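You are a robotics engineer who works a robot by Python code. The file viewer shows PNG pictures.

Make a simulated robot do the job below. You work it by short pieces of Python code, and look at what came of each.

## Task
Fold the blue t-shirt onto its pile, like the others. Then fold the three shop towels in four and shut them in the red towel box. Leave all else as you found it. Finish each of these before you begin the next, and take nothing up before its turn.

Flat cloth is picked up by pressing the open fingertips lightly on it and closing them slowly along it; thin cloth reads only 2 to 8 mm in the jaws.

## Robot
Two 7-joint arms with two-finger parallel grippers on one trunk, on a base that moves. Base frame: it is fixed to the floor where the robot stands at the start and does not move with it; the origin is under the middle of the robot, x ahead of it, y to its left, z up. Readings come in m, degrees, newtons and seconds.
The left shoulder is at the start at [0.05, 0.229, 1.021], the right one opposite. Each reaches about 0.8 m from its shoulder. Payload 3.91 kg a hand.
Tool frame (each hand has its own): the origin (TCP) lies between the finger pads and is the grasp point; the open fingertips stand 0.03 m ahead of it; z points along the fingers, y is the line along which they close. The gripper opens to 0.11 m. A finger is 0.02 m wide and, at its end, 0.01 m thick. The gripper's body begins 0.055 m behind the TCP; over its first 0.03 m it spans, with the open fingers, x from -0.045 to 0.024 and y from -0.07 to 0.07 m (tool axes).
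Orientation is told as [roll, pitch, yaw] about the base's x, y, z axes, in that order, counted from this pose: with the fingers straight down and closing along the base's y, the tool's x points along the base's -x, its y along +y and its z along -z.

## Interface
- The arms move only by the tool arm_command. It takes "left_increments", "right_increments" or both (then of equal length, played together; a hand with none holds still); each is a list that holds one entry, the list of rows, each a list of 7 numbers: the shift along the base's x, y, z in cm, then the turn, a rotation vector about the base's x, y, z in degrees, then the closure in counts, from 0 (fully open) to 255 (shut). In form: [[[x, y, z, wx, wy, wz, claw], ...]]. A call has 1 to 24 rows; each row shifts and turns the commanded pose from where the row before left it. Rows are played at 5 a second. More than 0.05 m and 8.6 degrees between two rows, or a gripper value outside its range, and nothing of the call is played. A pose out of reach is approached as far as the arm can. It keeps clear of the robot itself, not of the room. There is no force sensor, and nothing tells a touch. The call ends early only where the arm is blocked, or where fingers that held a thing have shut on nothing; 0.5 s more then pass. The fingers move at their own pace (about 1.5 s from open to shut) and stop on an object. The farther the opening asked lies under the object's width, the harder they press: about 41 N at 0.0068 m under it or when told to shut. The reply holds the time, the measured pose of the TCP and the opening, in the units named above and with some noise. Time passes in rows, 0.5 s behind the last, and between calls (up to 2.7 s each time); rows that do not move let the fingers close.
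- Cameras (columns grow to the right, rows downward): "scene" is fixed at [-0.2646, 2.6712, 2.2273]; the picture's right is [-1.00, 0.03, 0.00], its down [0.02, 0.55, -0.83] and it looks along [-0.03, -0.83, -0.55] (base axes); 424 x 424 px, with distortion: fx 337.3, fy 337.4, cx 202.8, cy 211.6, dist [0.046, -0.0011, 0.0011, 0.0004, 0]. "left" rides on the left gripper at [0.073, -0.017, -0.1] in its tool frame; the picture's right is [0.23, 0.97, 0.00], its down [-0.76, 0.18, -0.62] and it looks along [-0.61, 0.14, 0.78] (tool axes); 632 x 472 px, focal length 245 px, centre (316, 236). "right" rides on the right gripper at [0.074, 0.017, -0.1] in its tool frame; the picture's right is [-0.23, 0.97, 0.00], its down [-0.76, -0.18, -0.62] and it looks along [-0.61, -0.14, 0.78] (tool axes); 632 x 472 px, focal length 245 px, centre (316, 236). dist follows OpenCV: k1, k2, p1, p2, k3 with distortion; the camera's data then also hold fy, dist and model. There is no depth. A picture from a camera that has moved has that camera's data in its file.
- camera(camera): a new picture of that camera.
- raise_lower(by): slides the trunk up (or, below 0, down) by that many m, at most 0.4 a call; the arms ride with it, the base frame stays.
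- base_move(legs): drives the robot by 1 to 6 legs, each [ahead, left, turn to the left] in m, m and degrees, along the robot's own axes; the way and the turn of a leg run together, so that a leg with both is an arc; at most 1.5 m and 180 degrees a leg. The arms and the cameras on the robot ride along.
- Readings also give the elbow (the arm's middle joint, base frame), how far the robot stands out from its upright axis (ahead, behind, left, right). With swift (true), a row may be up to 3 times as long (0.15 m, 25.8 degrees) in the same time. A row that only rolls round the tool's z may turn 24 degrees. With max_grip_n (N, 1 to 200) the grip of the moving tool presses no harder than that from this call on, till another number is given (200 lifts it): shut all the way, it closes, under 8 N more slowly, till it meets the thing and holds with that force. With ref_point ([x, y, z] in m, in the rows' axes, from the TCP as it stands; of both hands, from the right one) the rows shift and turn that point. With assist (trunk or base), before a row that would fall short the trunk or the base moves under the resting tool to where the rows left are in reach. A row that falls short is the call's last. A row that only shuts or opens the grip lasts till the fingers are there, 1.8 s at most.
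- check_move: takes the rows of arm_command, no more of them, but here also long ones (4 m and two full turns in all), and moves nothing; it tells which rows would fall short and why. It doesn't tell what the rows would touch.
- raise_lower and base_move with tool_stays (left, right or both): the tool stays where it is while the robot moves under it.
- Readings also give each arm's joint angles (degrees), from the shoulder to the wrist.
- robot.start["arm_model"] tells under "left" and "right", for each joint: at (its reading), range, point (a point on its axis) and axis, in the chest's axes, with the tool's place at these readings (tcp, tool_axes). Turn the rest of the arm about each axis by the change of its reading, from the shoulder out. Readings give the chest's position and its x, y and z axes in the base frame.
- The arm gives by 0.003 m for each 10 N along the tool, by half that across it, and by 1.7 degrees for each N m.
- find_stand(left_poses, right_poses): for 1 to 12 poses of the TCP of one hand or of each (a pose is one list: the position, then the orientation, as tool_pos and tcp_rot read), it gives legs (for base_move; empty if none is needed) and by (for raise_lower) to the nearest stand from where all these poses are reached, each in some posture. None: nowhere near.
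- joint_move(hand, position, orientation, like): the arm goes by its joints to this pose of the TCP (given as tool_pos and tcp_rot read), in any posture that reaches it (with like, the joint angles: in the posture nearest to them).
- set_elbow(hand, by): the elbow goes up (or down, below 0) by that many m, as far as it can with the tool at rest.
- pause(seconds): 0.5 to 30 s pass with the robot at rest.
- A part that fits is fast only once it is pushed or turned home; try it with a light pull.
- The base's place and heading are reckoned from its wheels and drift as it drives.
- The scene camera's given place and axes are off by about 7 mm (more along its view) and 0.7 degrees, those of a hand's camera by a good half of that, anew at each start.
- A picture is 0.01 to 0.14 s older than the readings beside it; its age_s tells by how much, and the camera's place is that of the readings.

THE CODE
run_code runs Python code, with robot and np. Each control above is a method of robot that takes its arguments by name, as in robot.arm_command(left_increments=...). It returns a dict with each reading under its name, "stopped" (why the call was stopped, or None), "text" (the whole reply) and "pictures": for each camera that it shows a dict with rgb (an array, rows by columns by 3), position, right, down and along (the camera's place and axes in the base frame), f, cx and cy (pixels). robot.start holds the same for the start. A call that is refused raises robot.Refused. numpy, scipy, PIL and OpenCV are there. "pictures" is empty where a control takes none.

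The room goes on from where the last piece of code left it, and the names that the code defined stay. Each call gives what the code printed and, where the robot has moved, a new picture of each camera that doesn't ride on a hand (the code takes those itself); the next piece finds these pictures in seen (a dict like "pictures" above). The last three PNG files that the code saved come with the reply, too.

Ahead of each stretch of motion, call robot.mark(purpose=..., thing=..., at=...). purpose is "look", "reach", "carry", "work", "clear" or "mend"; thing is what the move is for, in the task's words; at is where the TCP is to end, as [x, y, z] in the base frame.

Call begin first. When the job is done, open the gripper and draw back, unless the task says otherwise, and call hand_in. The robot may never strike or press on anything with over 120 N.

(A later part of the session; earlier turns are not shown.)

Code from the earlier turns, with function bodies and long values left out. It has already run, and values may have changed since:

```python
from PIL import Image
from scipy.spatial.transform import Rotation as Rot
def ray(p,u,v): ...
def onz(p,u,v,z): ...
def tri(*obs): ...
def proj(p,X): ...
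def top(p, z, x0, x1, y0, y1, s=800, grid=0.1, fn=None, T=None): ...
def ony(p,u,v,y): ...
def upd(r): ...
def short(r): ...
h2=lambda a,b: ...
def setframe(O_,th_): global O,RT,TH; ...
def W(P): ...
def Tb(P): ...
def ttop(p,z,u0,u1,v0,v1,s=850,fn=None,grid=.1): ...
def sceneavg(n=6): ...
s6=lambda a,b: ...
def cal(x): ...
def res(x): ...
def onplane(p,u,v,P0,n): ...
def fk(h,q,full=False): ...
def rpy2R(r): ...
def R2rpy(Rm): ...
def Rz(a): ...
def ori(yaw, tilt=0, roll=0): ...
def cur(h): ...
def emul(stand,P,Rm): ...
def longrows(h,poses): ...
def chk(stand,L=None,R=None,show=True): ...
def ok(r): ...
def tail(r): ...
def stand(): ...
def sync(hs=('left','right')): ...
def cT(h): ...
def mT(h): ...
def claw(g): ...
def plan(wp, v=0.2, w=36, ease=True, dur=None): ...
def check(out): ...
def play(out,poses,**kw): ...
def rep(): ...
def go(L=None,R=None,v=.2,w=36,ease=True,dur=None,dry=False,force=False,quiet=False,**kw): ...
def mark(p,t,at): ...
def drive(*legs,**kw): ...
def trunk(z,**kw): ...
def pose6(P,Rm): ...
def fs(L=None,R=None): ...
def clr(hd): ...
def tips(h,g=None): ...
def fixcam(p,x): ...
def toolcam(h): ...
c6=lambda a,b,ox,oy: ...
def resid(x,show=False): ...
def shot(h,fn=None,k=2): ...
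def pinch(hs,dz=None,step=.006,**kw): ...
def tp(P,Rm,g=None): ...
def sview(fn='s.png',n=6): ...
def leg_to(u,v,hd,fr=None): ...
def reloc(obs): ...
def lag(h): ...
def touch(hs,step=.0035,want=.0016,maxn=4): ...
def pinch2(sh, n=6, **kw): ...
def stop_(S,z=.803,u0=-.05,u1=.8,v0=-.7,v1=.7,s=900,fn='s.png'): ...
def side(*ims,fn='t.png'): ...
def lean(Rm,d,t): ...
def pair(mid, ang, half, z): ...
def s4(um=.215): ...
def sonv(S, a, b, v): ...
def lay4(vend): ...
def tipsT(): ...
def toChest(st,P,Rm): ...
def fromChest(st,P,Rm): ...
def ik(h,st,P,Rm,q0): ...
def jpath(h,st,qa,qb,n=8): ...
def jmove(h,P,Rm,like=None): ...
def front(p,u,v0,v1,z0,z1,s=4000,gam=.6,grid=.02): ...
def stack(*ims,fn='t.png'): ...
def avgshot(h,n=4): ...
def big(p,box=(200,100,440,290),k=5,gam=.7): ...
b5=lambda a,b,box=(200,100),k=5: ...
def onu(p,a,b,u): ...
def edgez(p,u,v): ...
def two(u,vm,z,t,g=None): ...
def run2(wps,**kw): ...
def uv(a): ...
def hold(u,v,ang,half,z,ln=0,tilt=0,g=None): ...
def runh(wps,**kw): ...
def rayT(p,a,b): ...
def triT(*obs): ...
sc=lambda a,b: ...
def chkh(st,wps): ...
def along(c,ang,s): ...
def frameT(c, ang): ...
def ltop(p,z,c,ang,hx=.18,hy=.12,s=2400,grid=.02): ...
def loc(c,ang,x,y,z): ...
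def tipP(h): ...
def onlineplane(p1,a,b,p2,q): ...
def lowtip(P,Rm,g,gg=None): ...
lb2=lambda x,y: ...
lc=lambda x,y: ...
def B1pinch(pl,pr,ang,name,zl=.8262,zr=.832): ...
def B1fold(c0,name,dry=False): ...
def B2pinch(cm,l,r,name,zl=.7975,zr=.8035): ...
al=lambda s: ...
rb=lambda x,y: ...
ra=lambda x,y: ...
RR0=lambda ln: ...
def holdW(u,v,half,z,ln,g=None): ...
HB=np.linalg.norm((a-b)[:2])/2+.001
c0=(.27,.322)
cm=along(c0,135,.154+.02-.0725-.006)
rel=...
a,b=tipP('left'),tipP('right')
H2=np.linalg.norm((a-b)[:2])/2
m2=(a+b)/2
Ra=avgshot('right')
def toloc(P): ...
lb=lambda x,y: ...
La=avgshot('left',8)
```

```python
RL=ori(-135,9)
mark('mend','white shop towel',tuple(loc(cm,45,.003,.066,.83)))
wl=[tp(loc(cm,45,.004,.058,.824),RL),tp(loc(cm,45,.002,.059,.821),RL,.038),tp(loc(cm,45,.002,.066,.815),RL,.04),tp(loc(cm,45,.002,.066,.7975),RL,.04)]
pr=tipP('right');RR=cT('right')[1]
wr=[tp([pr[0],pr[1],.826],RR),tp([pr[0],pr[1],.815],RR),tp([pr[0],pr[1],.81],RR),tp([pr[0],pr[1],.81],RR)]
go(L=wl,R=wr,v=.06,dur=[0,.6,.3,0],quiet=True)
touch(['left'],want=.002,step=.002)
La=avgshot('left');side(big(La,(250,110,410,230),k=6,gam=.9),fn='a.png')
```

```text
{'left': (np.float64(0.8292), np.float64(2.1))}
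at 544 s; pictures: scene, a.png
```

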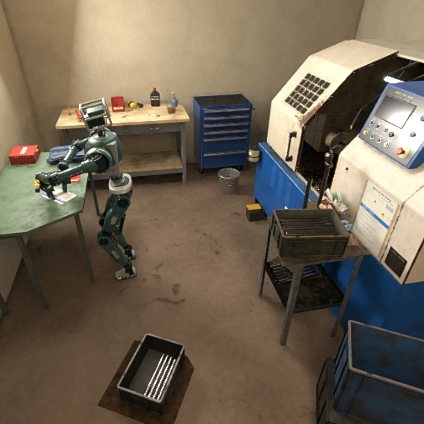

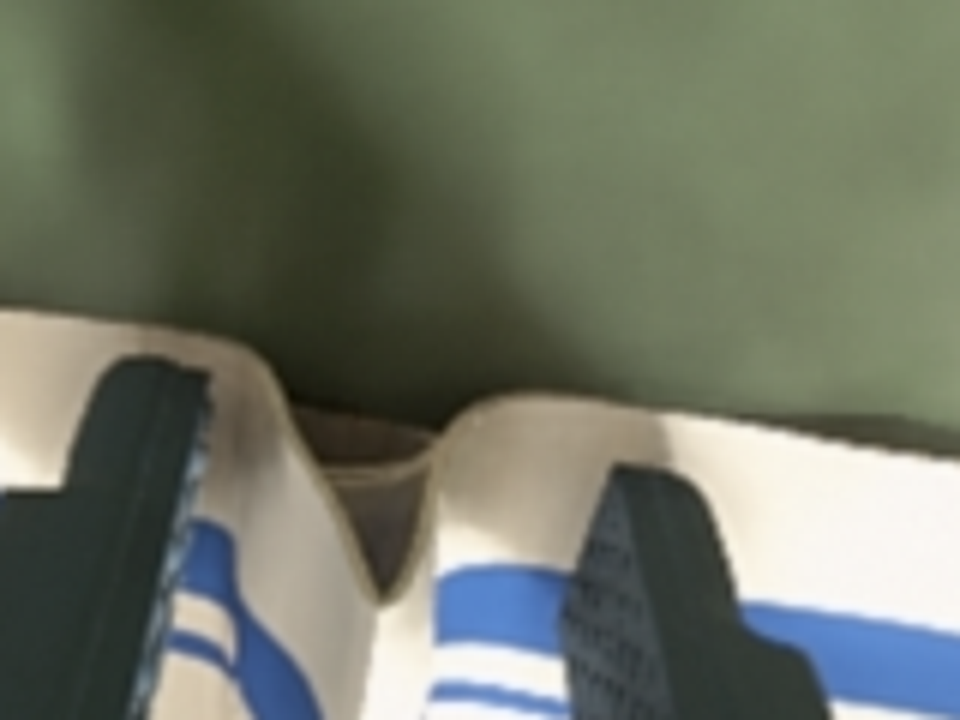

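```python
go(L=[(None,None,.08)],dur=[1.0],quiet=True)
La=avgshot('left');side(big(La,(230,110,440,230),k=6,gam=.9),fn='a.png')
```

```text
at 546 s; pictures: scene, a.png
```

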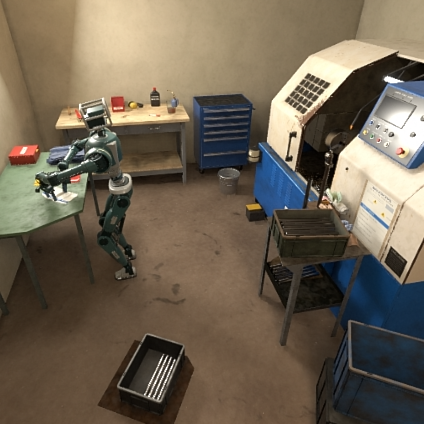

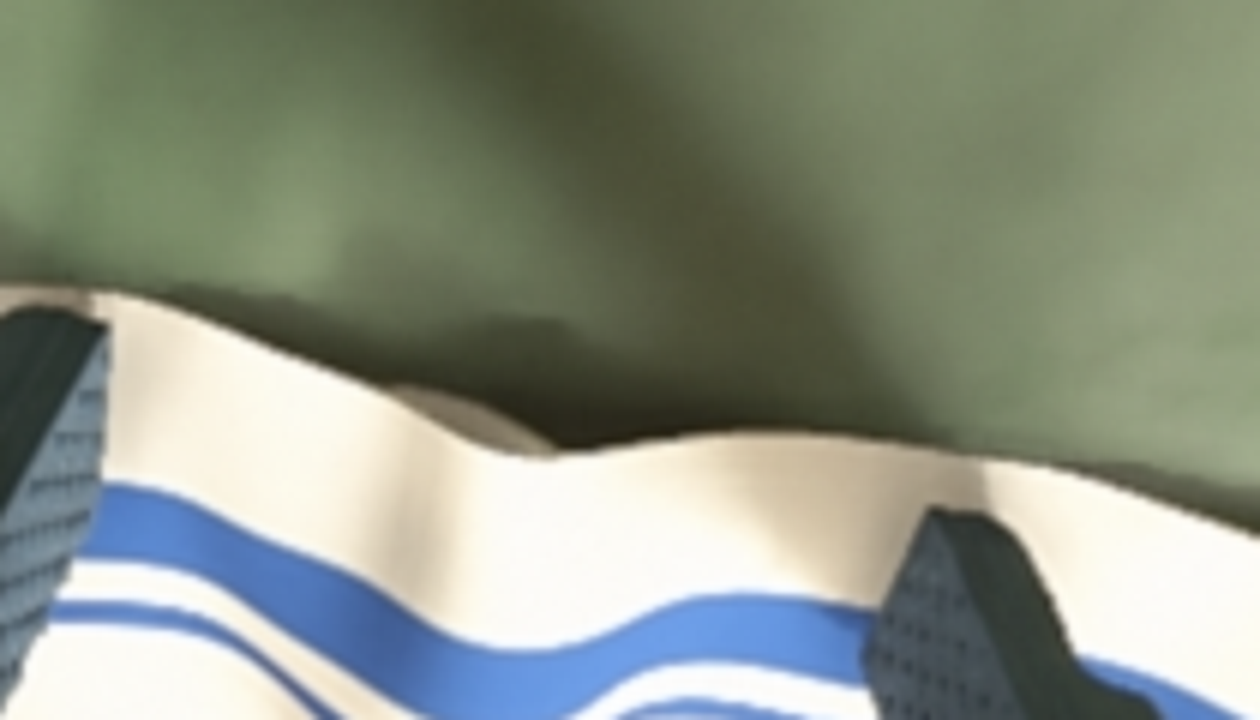

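```python
pinch2({'left':[0,0,0]},n=9)
La=avgshot('left');side(big(La,(270,120,390,230),k=8,gam=.9),fn='a.png')
```

```text
left at [0.2544 0.3033 0.8292] rpy [  -0.1   -9.2 -135. ] lag mm [0.5 0.2 2.1] gap 0.0048 q [73.5, 10.0, -99.0, 67.7, 88.4, -71.0, -77.5]
right at [0.1581 0.2108 0.8398] rpy [  0.3 -11.2  44.2] lag mm [-1.   1.7  0.4] gap 0.0078 q [60.7, 37.4, -89.8, 112.9, 55.6, -73.7, 34.4]
t 555.4 stand [-0.227  0.299  0.297  1.198]
at 555 s; pictures: scene, a.png
```

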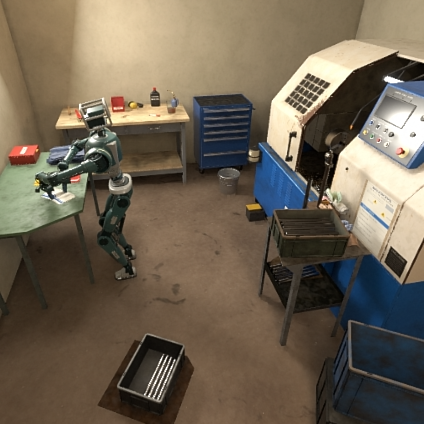

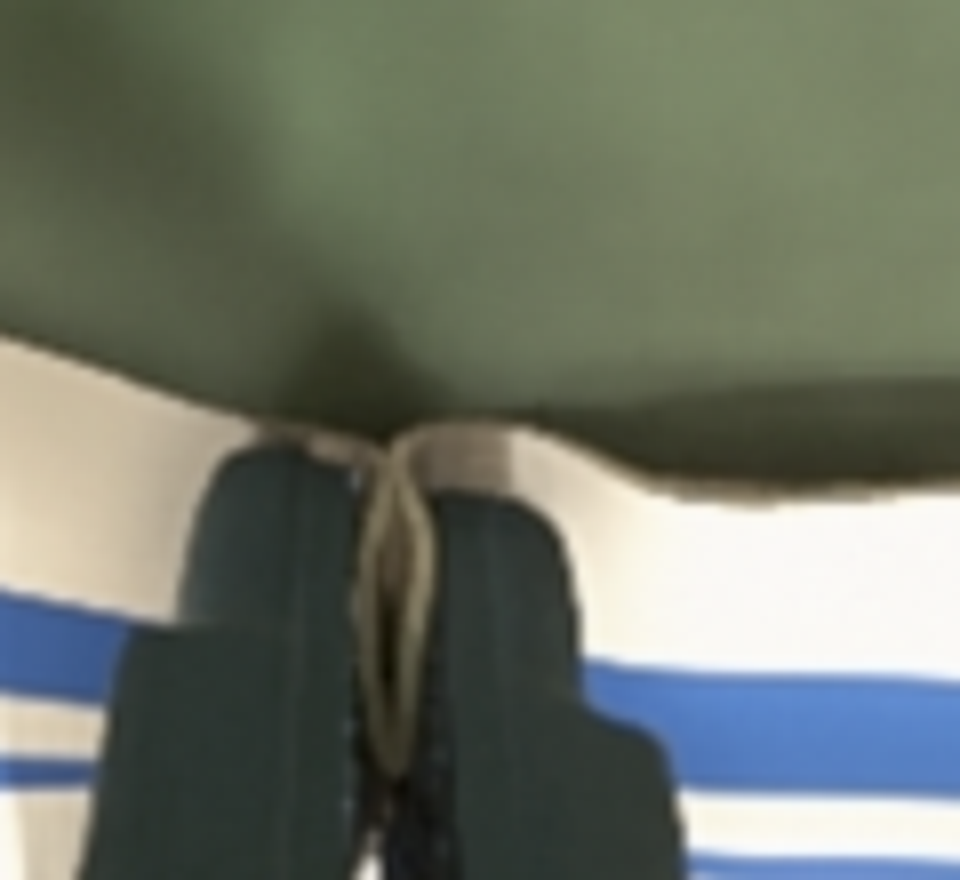

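```python
a,b=tipP('left'),tipP('right');H2=np.linalg.norm((a-b)[:2])/2;m2=(a+b)/2;print(H2)
def holdD(u,v,ang,half,z,ln=0,tilt=11,g=None,dl=(0,-.016)):
    l,r=hold(u,v,ang,half,z,ln,tilt,g);return (l[0]+dl[0]*uv(ang-90)+[0,0,dl[1]],l[1],l[2]),r
def runD(wps,**kw):
    w=[holdD(*x) for x in wps];return go(L=[x[0] for x in w],R=[x[1] for x in w],**kw)
mark('work','white shop towel',(a[0],a[1],.97))
runD([(m2[0],m2[1],44,H2,.862)],v=.1)
La=avgshot('left');Ra=avgshot('right');side(big(La,(200,80,440,260),k=3,gam=1),big(Ra,(200,80,440,260),k=3,gam=1))
```

```text
0.061523423843670245
left at [0.2554 0.3039 0.876 ] rpy [   0.   -11.  -135.9] lag mm [0.1 0.8 0.6] gap 0.0044 q [77.8, 12.1, -96.8, 71.7, 92.4, -74.9, -77.6]
right at [0.1578 0.2111 0.8959] rpy [  0.3 -11.1  44.3] lag mm [-0.7  1.5  0.5] gap 0.0078 q [66.7, 38.5, -86.9, 118.2, 62.2, -79.3, 36.1]
t 556.6 stand [-0.226  0.299  0.292  1.198]
at 557 s; pictures: scene, t.png
```

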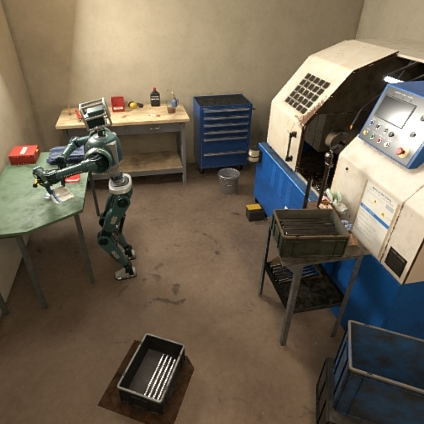

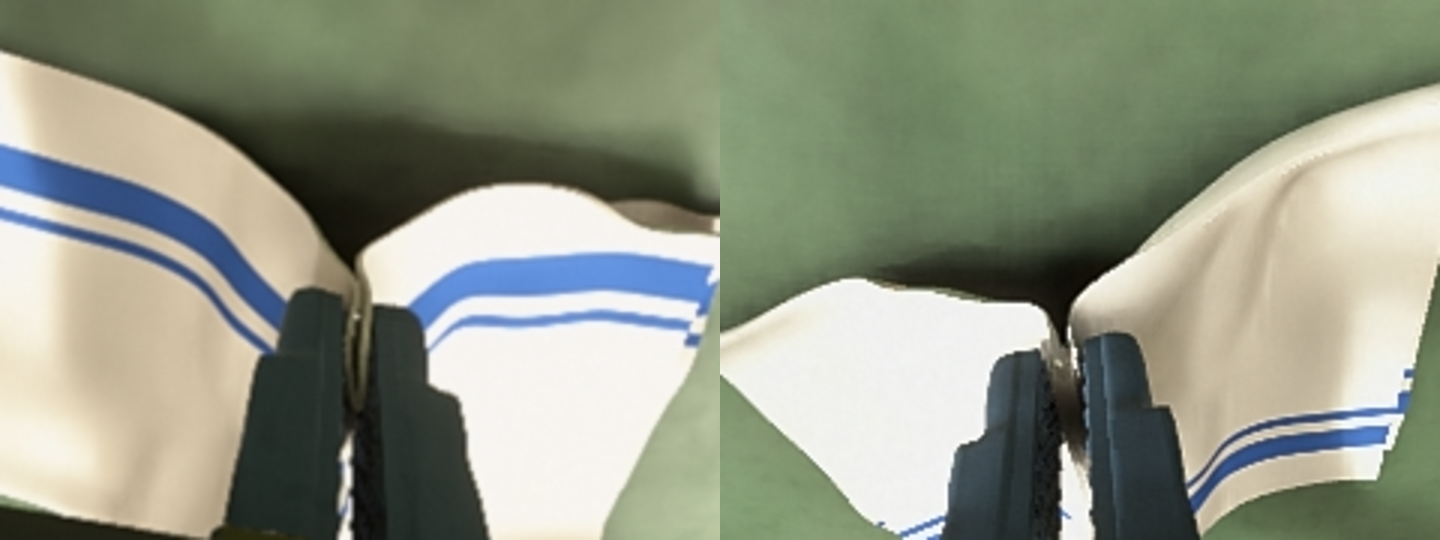

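```python
runD([(m2[0]+.003,m2[1],46,H2,.94),(.24,.28,60,H2,1.0)],v=.15)
La=shot('left');Ra=shot('right');side(big(La,(160,20,480,290),k=2),big(Ra,(160,20,480,290),k=2))
st3=(-.26,-.31,30,1.2);vp=-.205
lay=[(.34,vp,90,H2,.97,8),(.365,vp,90,H2,.935,10),(.31,vp,90,H2,.91,11),(.24,vp,90,H2,.862,13),(.19,vp,90,H2,.826,15)]
print(chkh(st3,[(*x,11) for x in lay]+[(.165,vp,90,H2,.808,15,11)]))
```

```text
left at [0.2741 0.3385 1.0142] rpy [  -0.2  -11.3 -120. ] lag mm [0.4 0.3 0.8] gap 0.0044 q [90.2, 19.9, -89.7, 79.0, 100.1, -85.2, -61.7]
right at [0.2061 0.2235 1.0333] rpy [  0.2 -11.2  60. ] lag mm [-0.3  1.7 -0.1] gap 0.0078 q [81.3, 34.2, -75.4, 109.8, 83.7, -90.6, 14.3]
t 558.6 stand [-0.226  0.299  0.292  1.197]
left hand would fall short: row 1, 2, 3 (row 1: joint 2 at its end (1 is at the shoulder); short by 0.04 m and 1.0 degrees; another posture of the arm reaches the last pose; with assist the robot looks for a place from which the rows are in reach)
at 560 s; pictures: scene, t.png
```

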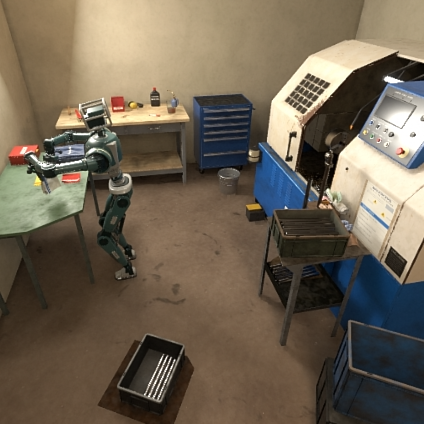

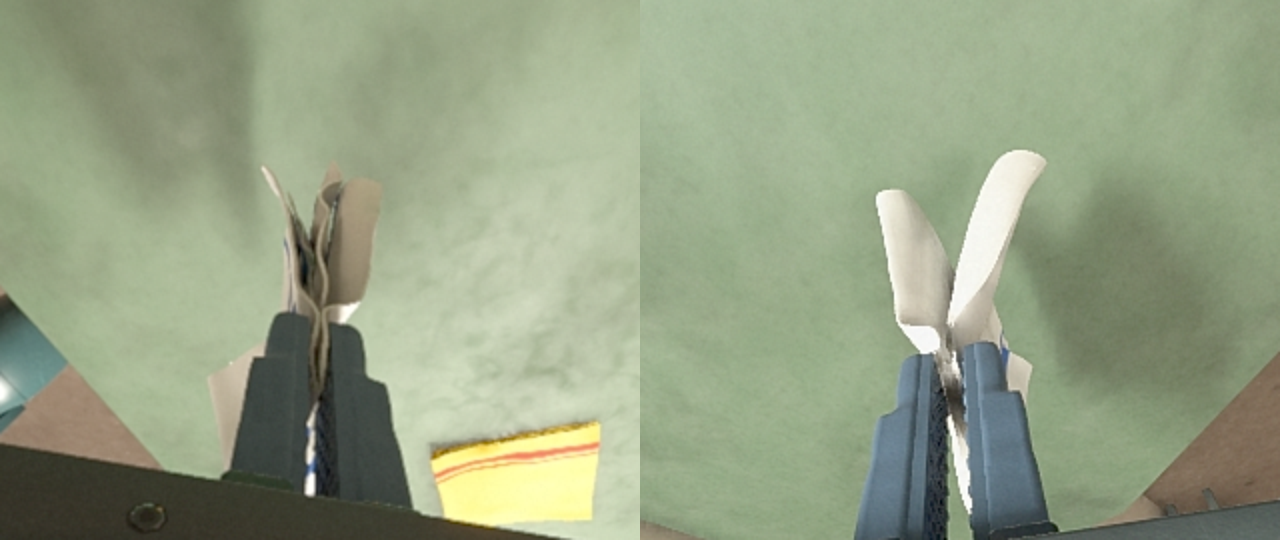

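```python
st3=(-.228,-.21,0,1.2);vp=-.205
lay=[(.375,vp,90,H2,.975,10,11,None,(0,-.016)),(.385,vp,90,H2,.932,11,11,None,(0,-.016)),(.315,vp,90,H2,.905,12,11,None,(.002,-.014)),(.25,vp,90,H2,.862,13,11,None,(.008,-.01)),(.198,vp,90,H2,.824,15,11,None,(.013,-.004)),(.172,vp,90,H2,.808,15,11,None,(.016,0))]
w=[holdD(*x) for x in lay];r=chk(st3,L=[x[0][:2] for x in w],R=[x[1][:2] for x in w],show=False);print(ok(r))
if ok(r):
    mark('carry','white shop towel',(.165,vp+H2,.838))
    drive(leg_to(*st3[:3]))
    runD(lay,v=[.18,.15,.13,.13,.13,.1],w=40)
    La=avgshot('left');Ra=avgshot('right');side(big(La,(280,130,540,290),k=3,gam=1.2),big(Ra,(120,150,370,310),k=3,gam=1.2))
```

```text
True
stand [-0.227 -0.21   0.186  1.197]
left at [ 0.1806 -0.1371  0.8365] rpy [ 15.1 -10.5 -93. ] lag mm [0.2 0.6 0.1] gap 0.0044 q [73.7, 33.8, -106.2, 110.9, 52.4, -59.9, -2.9]
right at [ 0.1645 -0.2718  0.8404] rpy [-15.3 -10.9  92.6] lag mm [ 0.2  0.5 -0. ] gap 0.0078 q [60.8, 35.2, -92.1, 114.2, 46.5, -69.9, -6.4]
t 570.2 stand [-0.227 -0.209  0.192  1.197]
at 570 s; pictures: scene, t.png
```

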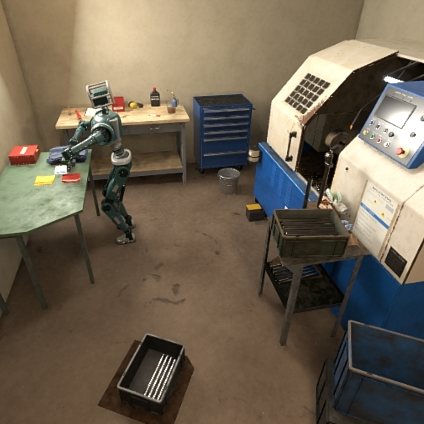

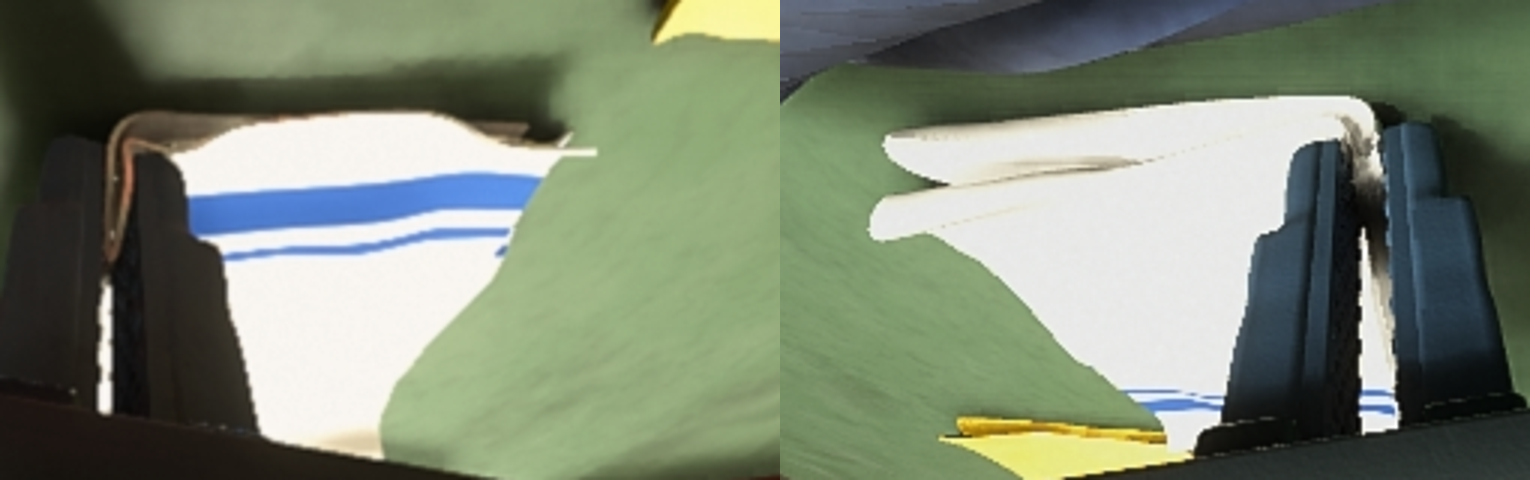

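```python
rel=[(.156,vp,90,H2,.811,11,11,.038,(.014,0)),(.128,vp,90,H2,.812,7,11,.04,(.006,0)),(.125,vp,90,H2+.005,.85,4,10,.04,(0,0)),(.225,vp+.01,90,.085,.92,0,4,.04,(0,0))]
mark('clear','white shop towel',(.225,vp+.095,.95))
runD(rel,v=.15,dur=[.7,.4,0,0])
La=avgshot('left');Ra=avgshot('right')
side(ltop(La,.808,(.225,vp),90,.11,.11),ltop(Ra,.81,(.225,vp),90,.11,.11),fn='b.png')
side(big(La,(160,60,480,290),k=2),big(Ra,(160,60,480,290),k=2),fn='a.png');S1=sview()
```

```text
left at [ 0.2245 -0.1071  0.9501] rpy [ -0.1  -4.2 -90.1] lag mm [-0.5  0.8  0.2] gap 0.0384 q [87.4, 33.0, -97.1, 100.1, 88.1, -78.2, -23.1]
right at [ 0.2249 -0.2812  0.9547] rpy [ 0.  -4.  90.2] lag mm [-0.1  0.9  0.8] gap 0.0394 q [76.6, 28.4, -82.4, 98.2, 79.9, -89.0, -21.2]
t 573.3 stand [-0.227 -0.209  0.192  1.197]
at 573 s; pictures: scene, b.png, a.png, s.png
```

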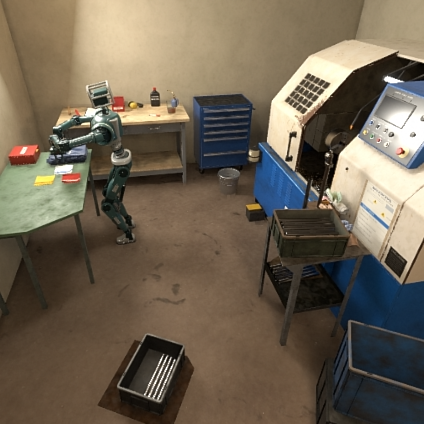

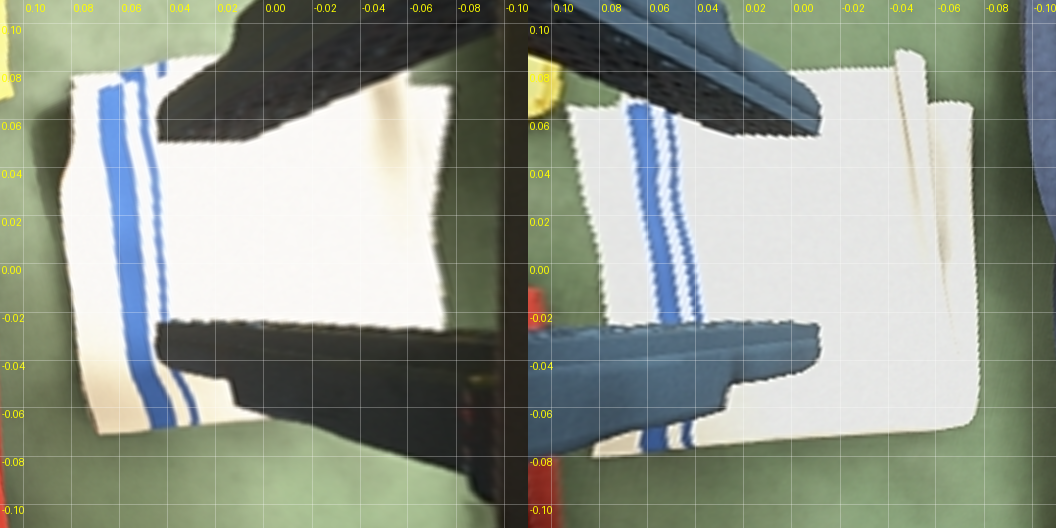

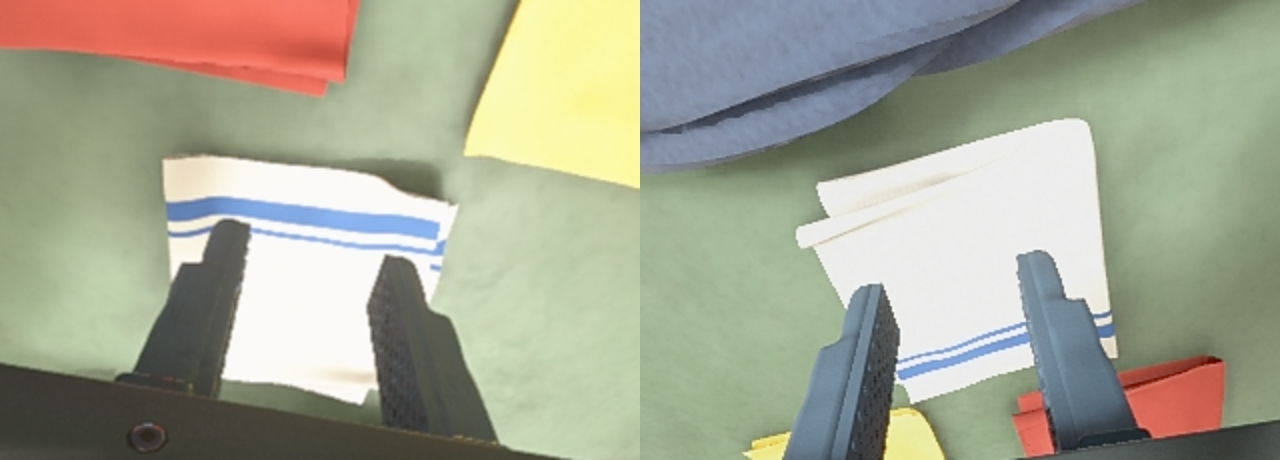

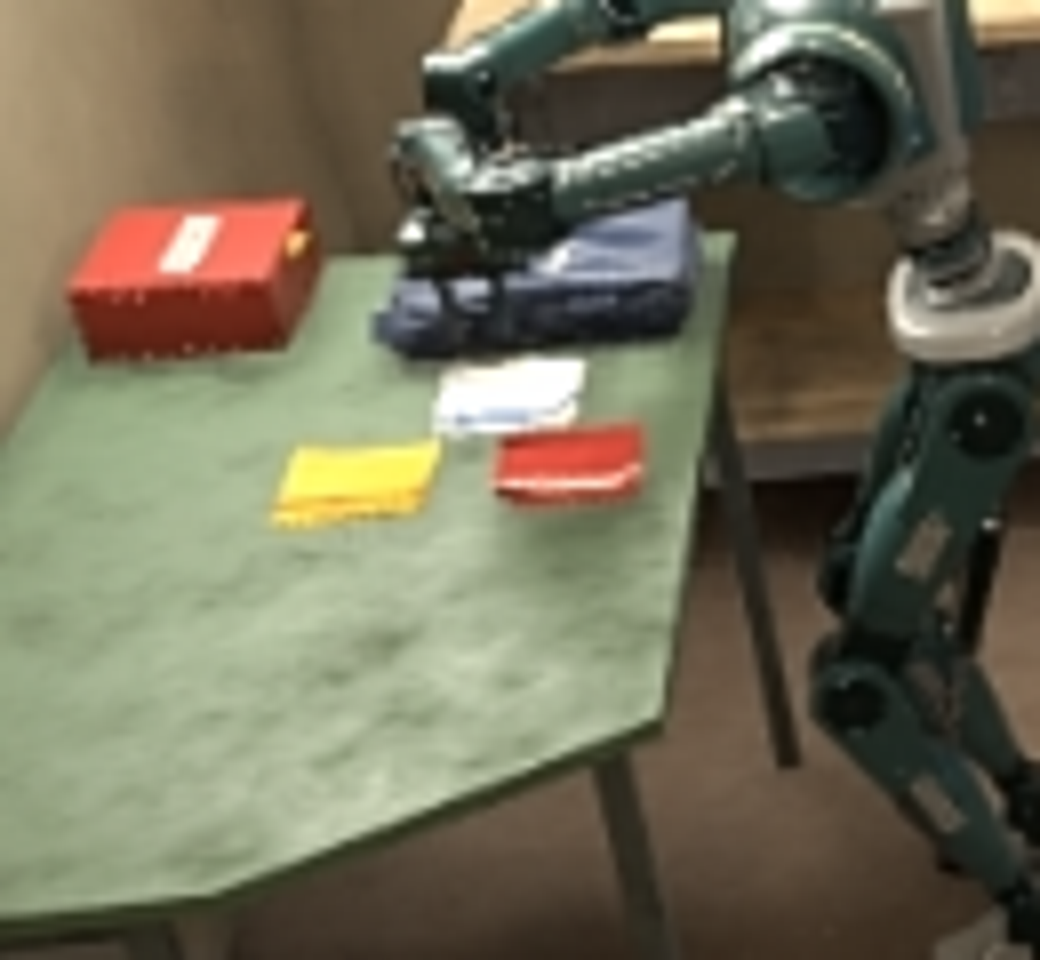

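```python
def show(r): return True if ok(r) else (r['text'][:330] if r else 'REF')
for st in [(-.187,-.30,30,1.05),(-.187,-.26,30,1.05)]:
    print(st)
    lid=[tp((.35,-.35,.98),ori(30,25))[:2],tp((.478,-.495,.864),ori(0,45))[:2],tp((.52,-.495,1.02),ori(0,60))[:2],tp((.71,-.495,1.10),ori(0,80))[:2]]
    print(' lid',show(chk(st,L=[((.1,.05,1.0),ori(-60))]*4,R=lid,show=False)))
    for nm,P in [('white',(.17,-.2)),('yellow',(.305,-.02)),('red',(.085,-.03))]:
        R=[tp((P[0],P[1],.9),ori(90))[:2],tp((P[0],P[1],.80),ori(90))[:2],tp((P[0]+.05,P[1],1.02),ori(90))[:2],tp((.6,-.33,1.02),ori(0,20))[:2],tp((.6,-.42,.93),ori(0,16))[:2],tp((.6,-.57,.81),ori(0,16))[:2]]
        print(' ',nm,show(chk(st,L=[((-.1,.25,1.0),ori(-30))]*6,R=R,show=False)))
```

```text
(-0.187, -0.3, 30, 1.05)
 lid True
  white True
  yellow right hand would fall short: row 3 (row 3: joint 4 at its end (1 is at the shoulder); short by 0.027 m and 0.0 degrees; another posture of the arm reaches the last pose; with assist the robot looks for a place from which the rows are in reach)
  red True
(-0.187, -0.26, 30, 1.05)
 lid True
  white True
  yellow True
  red True
at 573 s; pictures: scene
```

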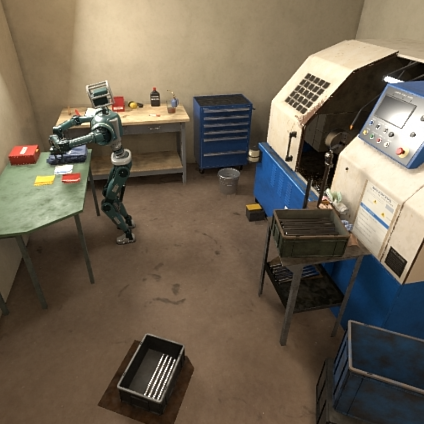

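```python
wl=[((.09,.14,1.12),ori(-45),.04)];wr=[((.2,-.42,1.06),ori(30,10),.06),((.146,-.60,1.13),ori(-30,30),.08)]
wl=[((.17,0.,1.04),ori(-70),.04)]+wl
if go(L=wl,R=wr,dry=True):
    mark('reach','red towel box lid',(.455,-.495,.885))
    go(L=wl,R=wr,v=.25,w=45,quiet=True)
    trunk(1.05)
    drive(leg_to(-.19,-.27,30));rep()
    Ra=avgshot('right');Image.fromarray(Ra['rgb']).resize((1264,944),Image.BICUBIC).save('r.png')
```

```text
stand [-0.191 -0.269 29.98   1.049]
left at [-0.0892  0.1919  0.9695] rpy [  0.   -0.3 -15.5] lag mm [0. 0. 0.] gap 0.0384 q [107.6, 83.8, -84.9, 125.9, 105.2, -106.7, -1.0]
right at [ 0.327  -0.422   0.9801] rpy [ -0.1 -30.1  -0. ] lag mm [0. 0. 0.] gap 0.0789 q [72.8, 87.9, -50.5, 132.6, 75.5, -98.0, 70.2]
t 581.6 stand [-0.191 -0.269 29.98   1.049]
at 582 s; pictures: scene, r.png
```

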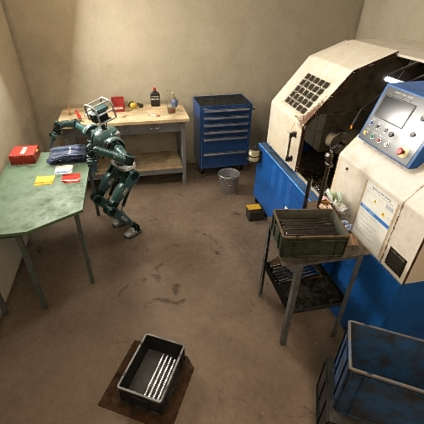

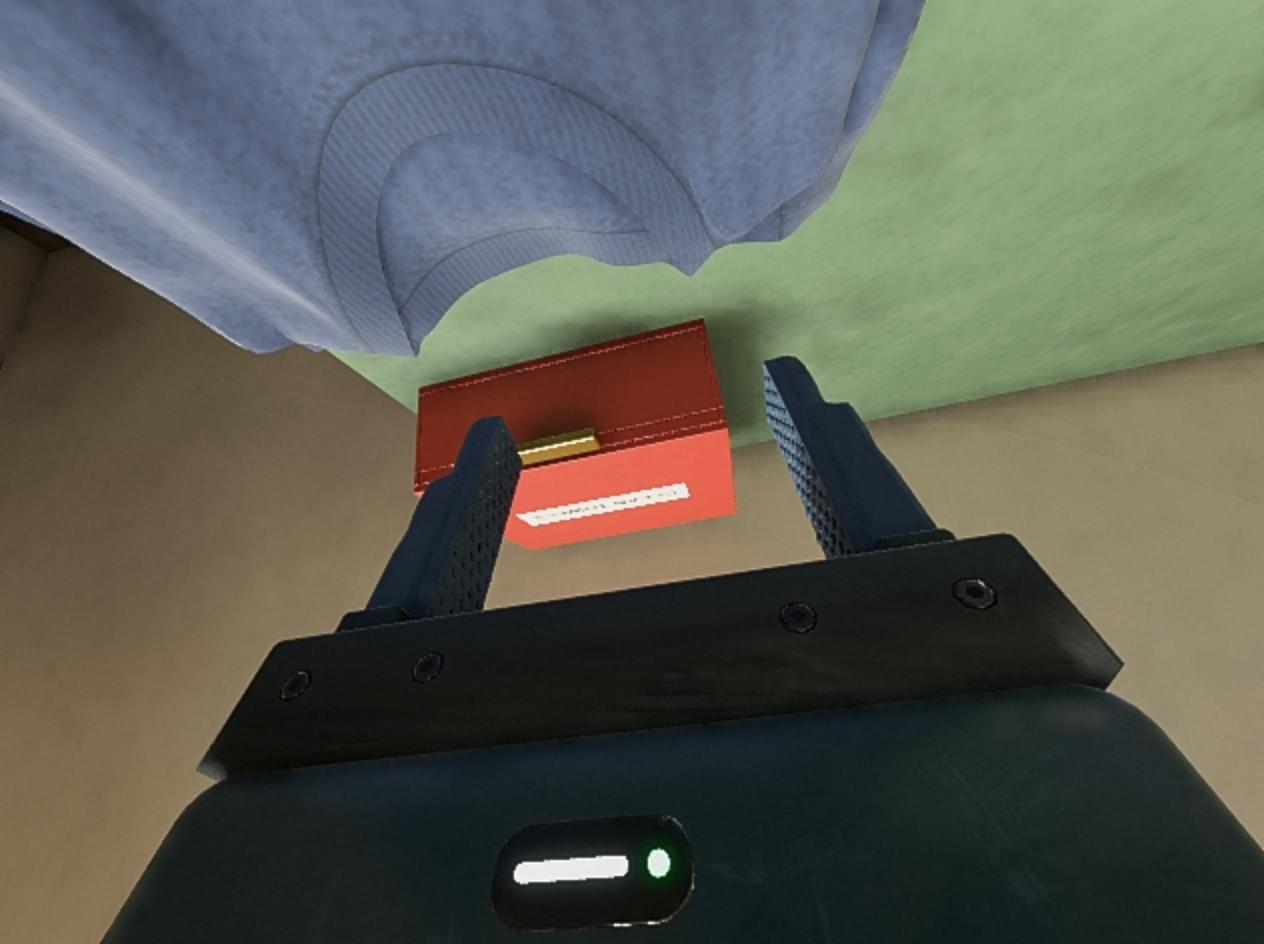

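```python
b1=Tb(onz(Ra,*h2(703,319),.802));b2=Tb(onz(Ra,*h2(419,388),.802));print(b1,b2)
mid=(b1+b2)/2
go(R=[tp((mid[0]-.055,mid[1],.905),ori(0,30),.085)],v=.15)
Rb=avgshot('right');Image.fromarray(Rb['rgb']).resize((1264,944),Image.BICUBIC).save('r.png')
side(big(Ra,(200,150,380,280),k=4,gam=.7),big(Rb,(200,120,440,280),k=3,gam=.7))
```

```text
[ 0.502  -0.3846  0.802 ] [ 0.5095 -0.6101  0.802 ]
left at [-0.0893  0.1919  0.9695] rpy [  0.   -0.2 -15.4] lag mm [-0.1  0.   0. ] gap 0.0384 q [107.5, 83.8, -84.9, 125.9, 105.2, -106.7, -1.0]
right at [ 0.4364 -0.4978  0.9314] rpy [ -0.1 -29.8   0.1] lag mm [ 0.6 -0.5  0.4] gap 0.085 q [64.3, 92.3, -56.3, 110.2, 71.3, -77.4, 49.4]
t 583.3 stand [-0.191 -0.269 29.988  1.049]
at 583 s; pictures: scene, r.png, t.png
```

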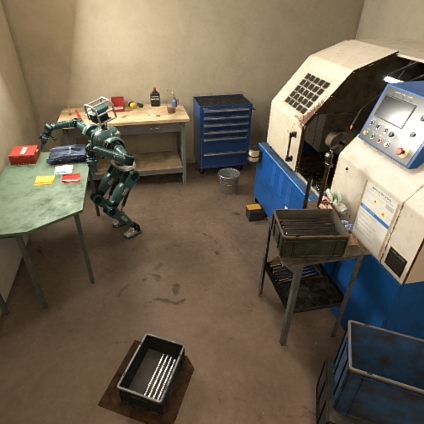

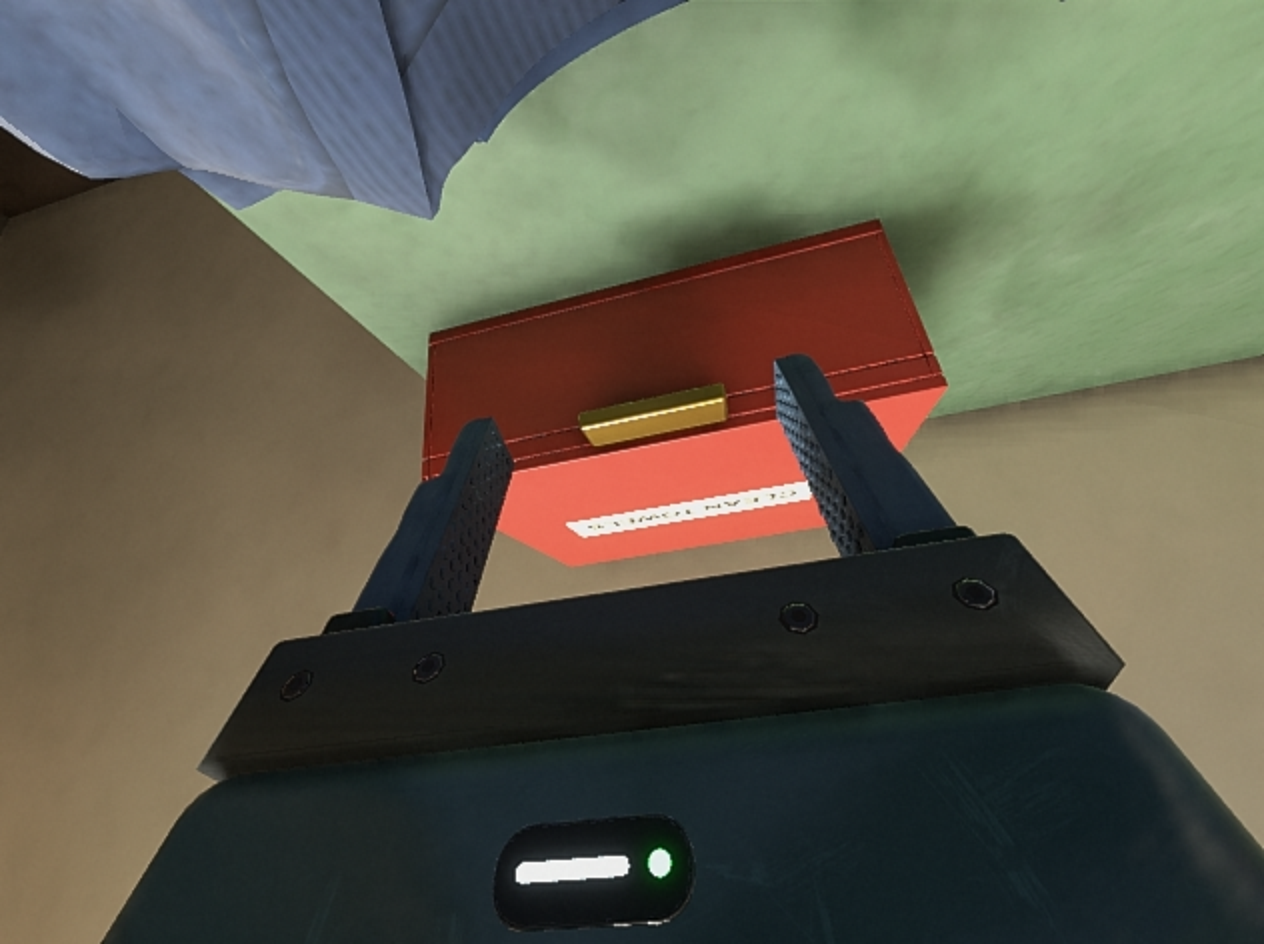

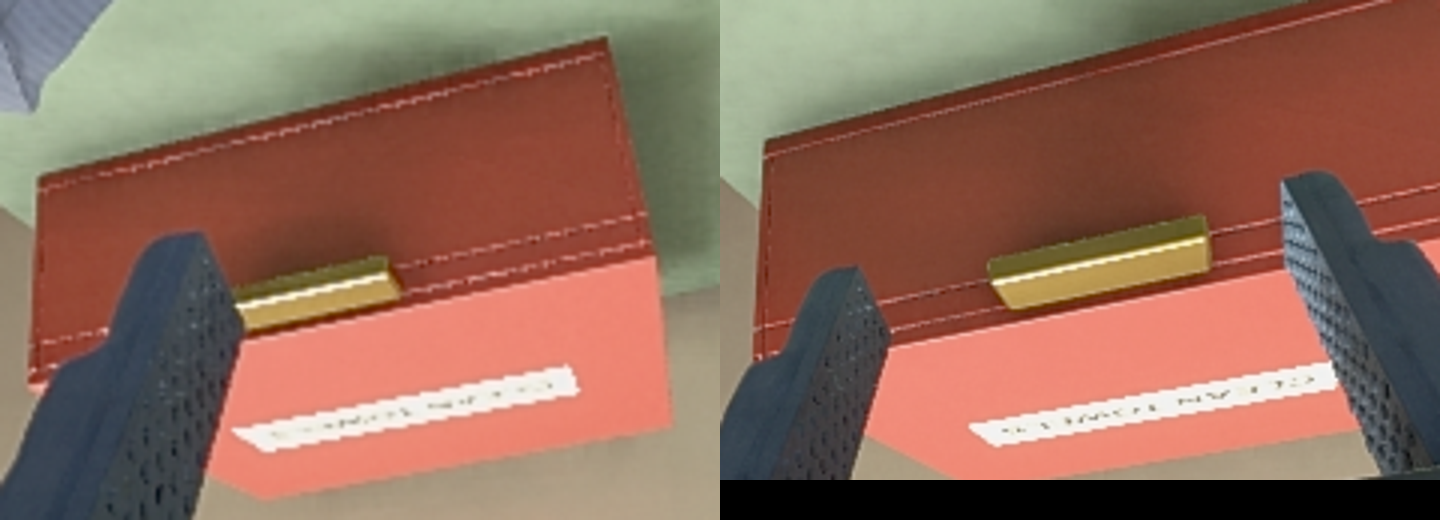

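```python
ra=lambda x,y:(200+x/4-.375,150+y/4-.375);rb=lambda x,y:(200+(x-720)/3-.33,120+y/3-.33)
for nm,a,b in [('tab front-bottom-left',ra(386,255),rb(1204,214)),('tab front-top-left',ra(389,272),rb(1207,236)),('tab back-top-left',ra(403,297),rb(1211,266)),('box bottom-left',ra(606,37),h2(878,219)),('box bottom-right',ra(39,175),h2(430,334)),('top-left',ra(655,256),h2(947,386)),('top-right',ra(28,386),h2(422,480)),('seam-left',ra(647,213),h2(933,353)),('back-right',ra(262,499),h2(571,567))]:
    print(nm,triT((Ra,*a),(Rb,*b)))
for q,z in [((987,261),.871),((991,283),.879),((1008,311),.879)]: print(Tb(onz(Rb,*rb(*q),z)))
print(Tb(onz(Ra,*ra(672,427),.893)),Tb(onz(Ra,*ra(262,499),.893)))
for a in [(936,414),(1260,355)]: print('table back',Tb(onz(Rb,*h2(*a),.802)))
```

```text
tab front-bottom-left (array([ 0.4824, -0.4673,  0.8811]), [0.0005, 0.0005])
tab front-top-left (array([ 0.485 , -0.4675,  0.8859]), [0.0005, 0.0005])
tab back-top-left (array([ 0.499 , -0.4669,  0.8881]), [0.0002, 0.0002])
box bottom-left (array([ 0.5005, -0.3846,  0.8036]), [0.0009, 0.0009])
box bottom-right (array([ 0.5053, -0.6056,  0.8052]), [0.0012, 0.0012])
top-left (array([ 0.5021, -0.3837,  0.89  ]), [0.0008, 0.0008])
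top-right (array([ 0.3669, -0.5123,  0.9547]), [0.0001, 0.0001])
seam-left (array([ 0.5031, -0.3832,  0.874 ]), [0.001, 0.001])
back-right (array([ 0.6958, -0.5959,  0.8949]), [0.0007, 0.0007])
[ 0.5022 -0.5289  0.871 ]
[ 0.5011 -0.528   0.879 ]
[ 0.5209 -0.5285  0.879 ]
[ 0.6964 -0.3787  0.893 ] [ 0.7052 -0.5999  0.893 ]
table back [ 0.7399 -0.2743  0.802 ]
table back [ 0.7396 -0.0312  0.802 ]
at 583 s; pictures: none, as the robot has not moved
```

```python
print(Tb(onz(Rb,*rb(987,261),.881)),Tb(onz(Rb,*rb(991,283),.886)),Tb(onz(Rb,*rb(1008,311),.888)))
YB=1.4;VT=-.4955
P0=np.array([.4905,VT,.8835]);HG=np.array([.4905+.2165*np.cos(np.radians(YB)),VT+.2165*np.sin(np.radians(YB)),.877])
def piv(th,HG_=None):
    H=HG if HG_ is None else HG_
    return H+Rot.from_rotvec(np.radians(th)*uv(90+YB)).as_matrix()@(P0-H)
def tabpose(P,tilt,g=None):
    Rm=ori(YB,tilt);return (P+(.008-.03)*Rm[:,2],Rm,g)
print(piv(10),piv(90))
arc=[tabpose(piv(t),30+38*t/93) for t in (5,20,40,60,80,93)]
wr=[tabpose(P0+[-.012,0,.014],30,.08),tabpose(P0,30,.08)]
print(go(R=wr+arc,dry=True))
mark('reach','red towel box lid',tuple(wr[-1][0]))
go(R=wr,v=.08)
Rc=shot('right')
go(R=[(None,None,0)],dur=[.2],ease=False,max_grip_n=25)
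Rd=shot('right');side(big(Rc,(220,100,420,260),k=3),big(Rd,(220,100,420,260),k=3))
```

```text
[ 0.4851 -0.5244  0.881 ] [ 0.4882 -0.5247  0.886 ] [ 0.5026 -0.5241  0.888 ]
[ 0.4949 -0.4954  0.921 ] [ 0.7134 -0.4901  1.0935]
True
left at [-0.0892  0.1918  0.9694] rpy [  0.   -0.2 -15.5] lag mm [-0.  -0.1 -0.1] gap 0.0384 q [107.5, 83.8, -84.9, 125.9, 105.2, -106.7, -1.0]
right at [ 0.4793 -0.4957  0.9023] rpy [ -0.1 -30.    1.5] lag mm [-0.2  0.1 -0.3] gap 0.0819 q [62.1, 86.1, -57.4, 100.4, 68.4, -73.0, 44.4]
t 584.9 stand [-0.191 -0.269 29.988  1.049]
left at [-0.0892  0.1918  0.9694] rpy [  0.   -0.2 -15.5] lag mm [-0.  -0.1 -0.1] gap 0.0384 q [107.5, 83.8, -84.9, 125.9, 105.2, -106.7, -1.0]
right at [ 0.4792 -0.4957  0.9025] rpy [ -0.1 -30.    1.5] lag mm [-0.3  0.  -0.1] gap 0.0598 q [62.1, 86.1, -57.4, 100.4, 68.4, -73.0, 44.4]
t 586.3 stand [-0.191 -0.269 29.988  1.049]
at 586 s; pictures: scene, t.png
```

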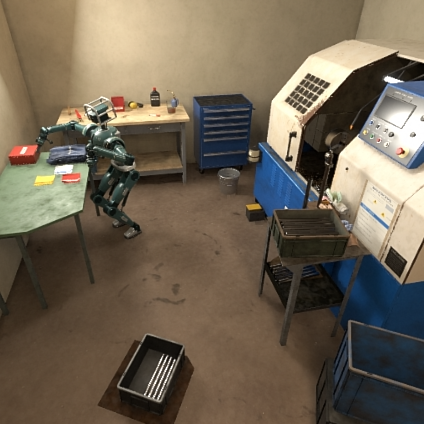

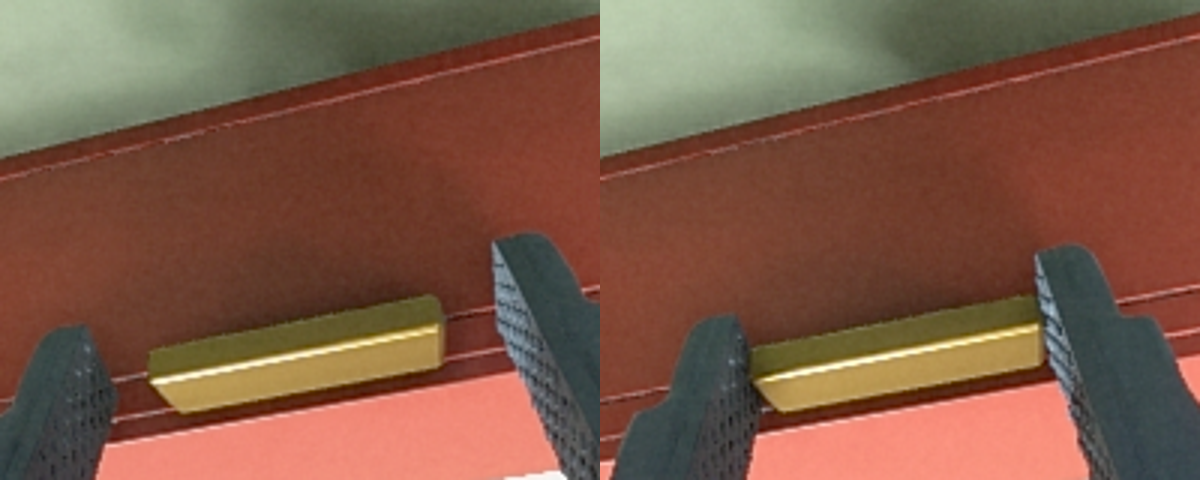

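```python
mark('work','red towel box lid',tuple(arc[-1][0]))
go(R=[tabpose(piv(5),32)],v=.05)
Rd=avgshot('right');Image.fromarray(Rd['rgb']).resize((1264,944),Image.BICUBIC).save('r.png')
```

```text
left at [-0.0892  0.1918  0.9695] rpy [  0.   -0.2 -15.5] lag mm [-0.  -0.1  0. ] gap 0.0384 q [107.5, 83.8, -84.9, 125.9, 105.2, -106.7, -1.0]
right at [ 0.4801 -0.4961  0.9204] rpy [ -0.1 -31.6   2. ] lag mm [-0.2 -0.4 -0.6] gap 0.0598 q [63.2, 86.6, -56.0, 101.1, 68.4, -74.0, 43.7]
t 587.3 stand [-0.191 -0.269 29.988  1.049]
at 587 s; pictures: scene, r.png
```

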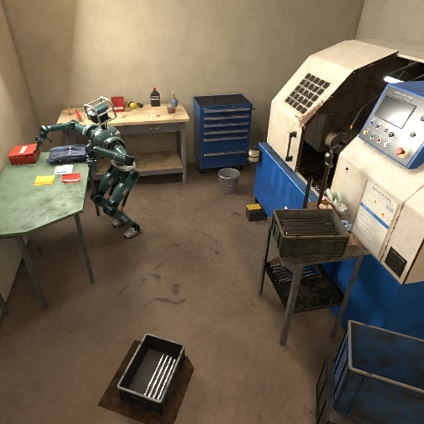

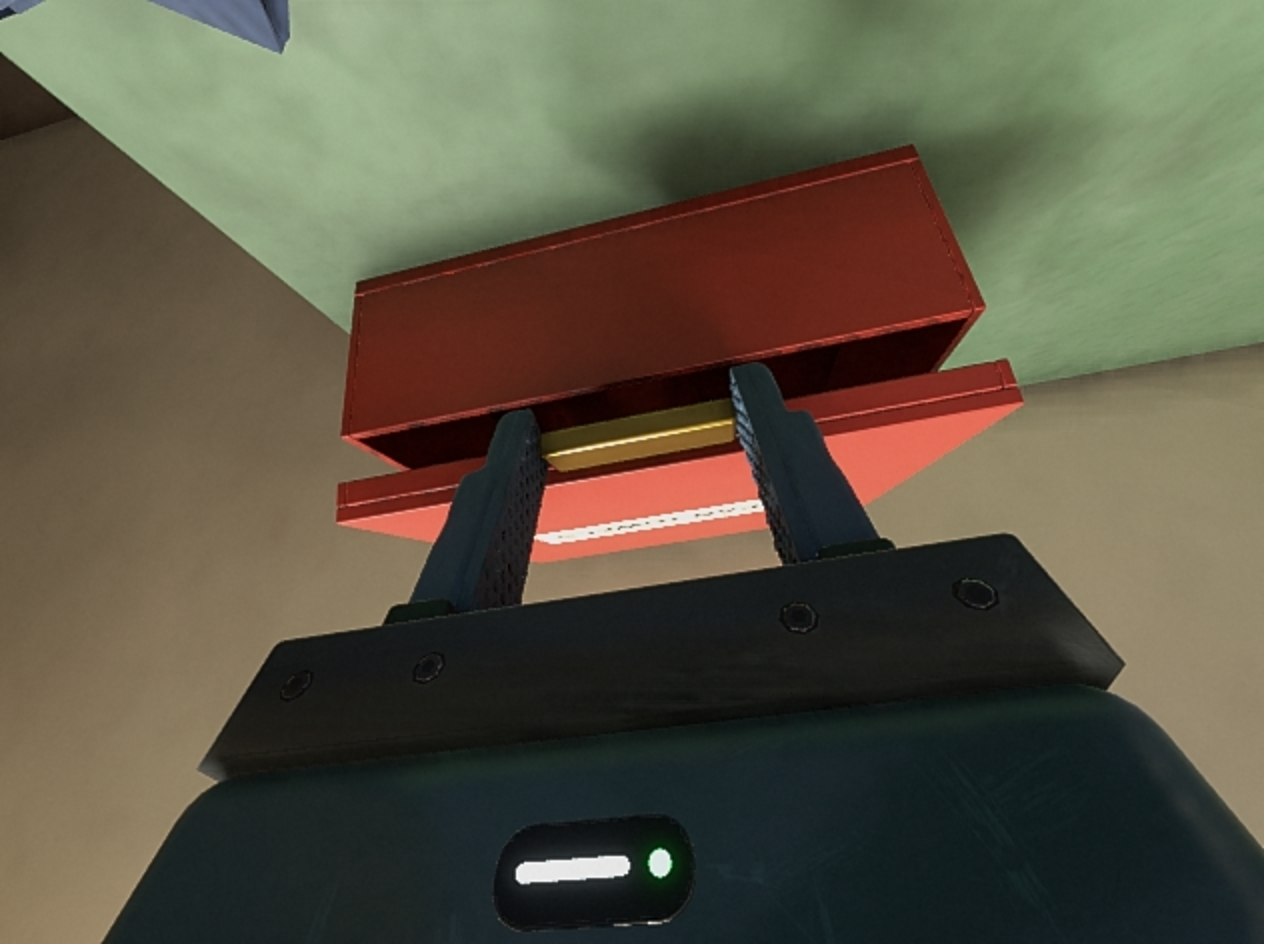

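```python
print(Tb(onz(Rd,*h2(912,145),.803)),Tb(onz(Rd,*h2(356,282),.803)))
tl=lambda t:30+38*t/93
go(R=[tabpose(piv(t),tl(t)) for t in (15,30,45,55)],v=.13,max_grip_n=14)
Re=avgshot('right');Image.fromarray(Re['rgb']).resize((1264,944),Image.BICUBIC).save('r.png');S1=sview()
```

```text
[ 0.5045 -0.3828  0.803 ] [ 0.51  -0.606  0.803]
left at [-0.0897  0.192   0.9692] rpy [  0.   -0.2 -15.5] lag mm [-0.5  0.1 -0.3] gap 0.0384 q [107.5, 83.8, -85.0, 125.9, 105.1, -106.6, -1.0]
right at [ 0.5696 -0.4931  1.0745] rpy [ -0.2 -52.5   1.9] lag mm [-1.1  0.4  3. ] gap 0.0598 q [78.9, 73.7, -49.1, 85.0, 54.2, -75.6, 32.4]
t 589.2 stand [-0.191 -0.269 29.992  1.05 ]
at 589 s; pictures: scene, r.png, s.png
```

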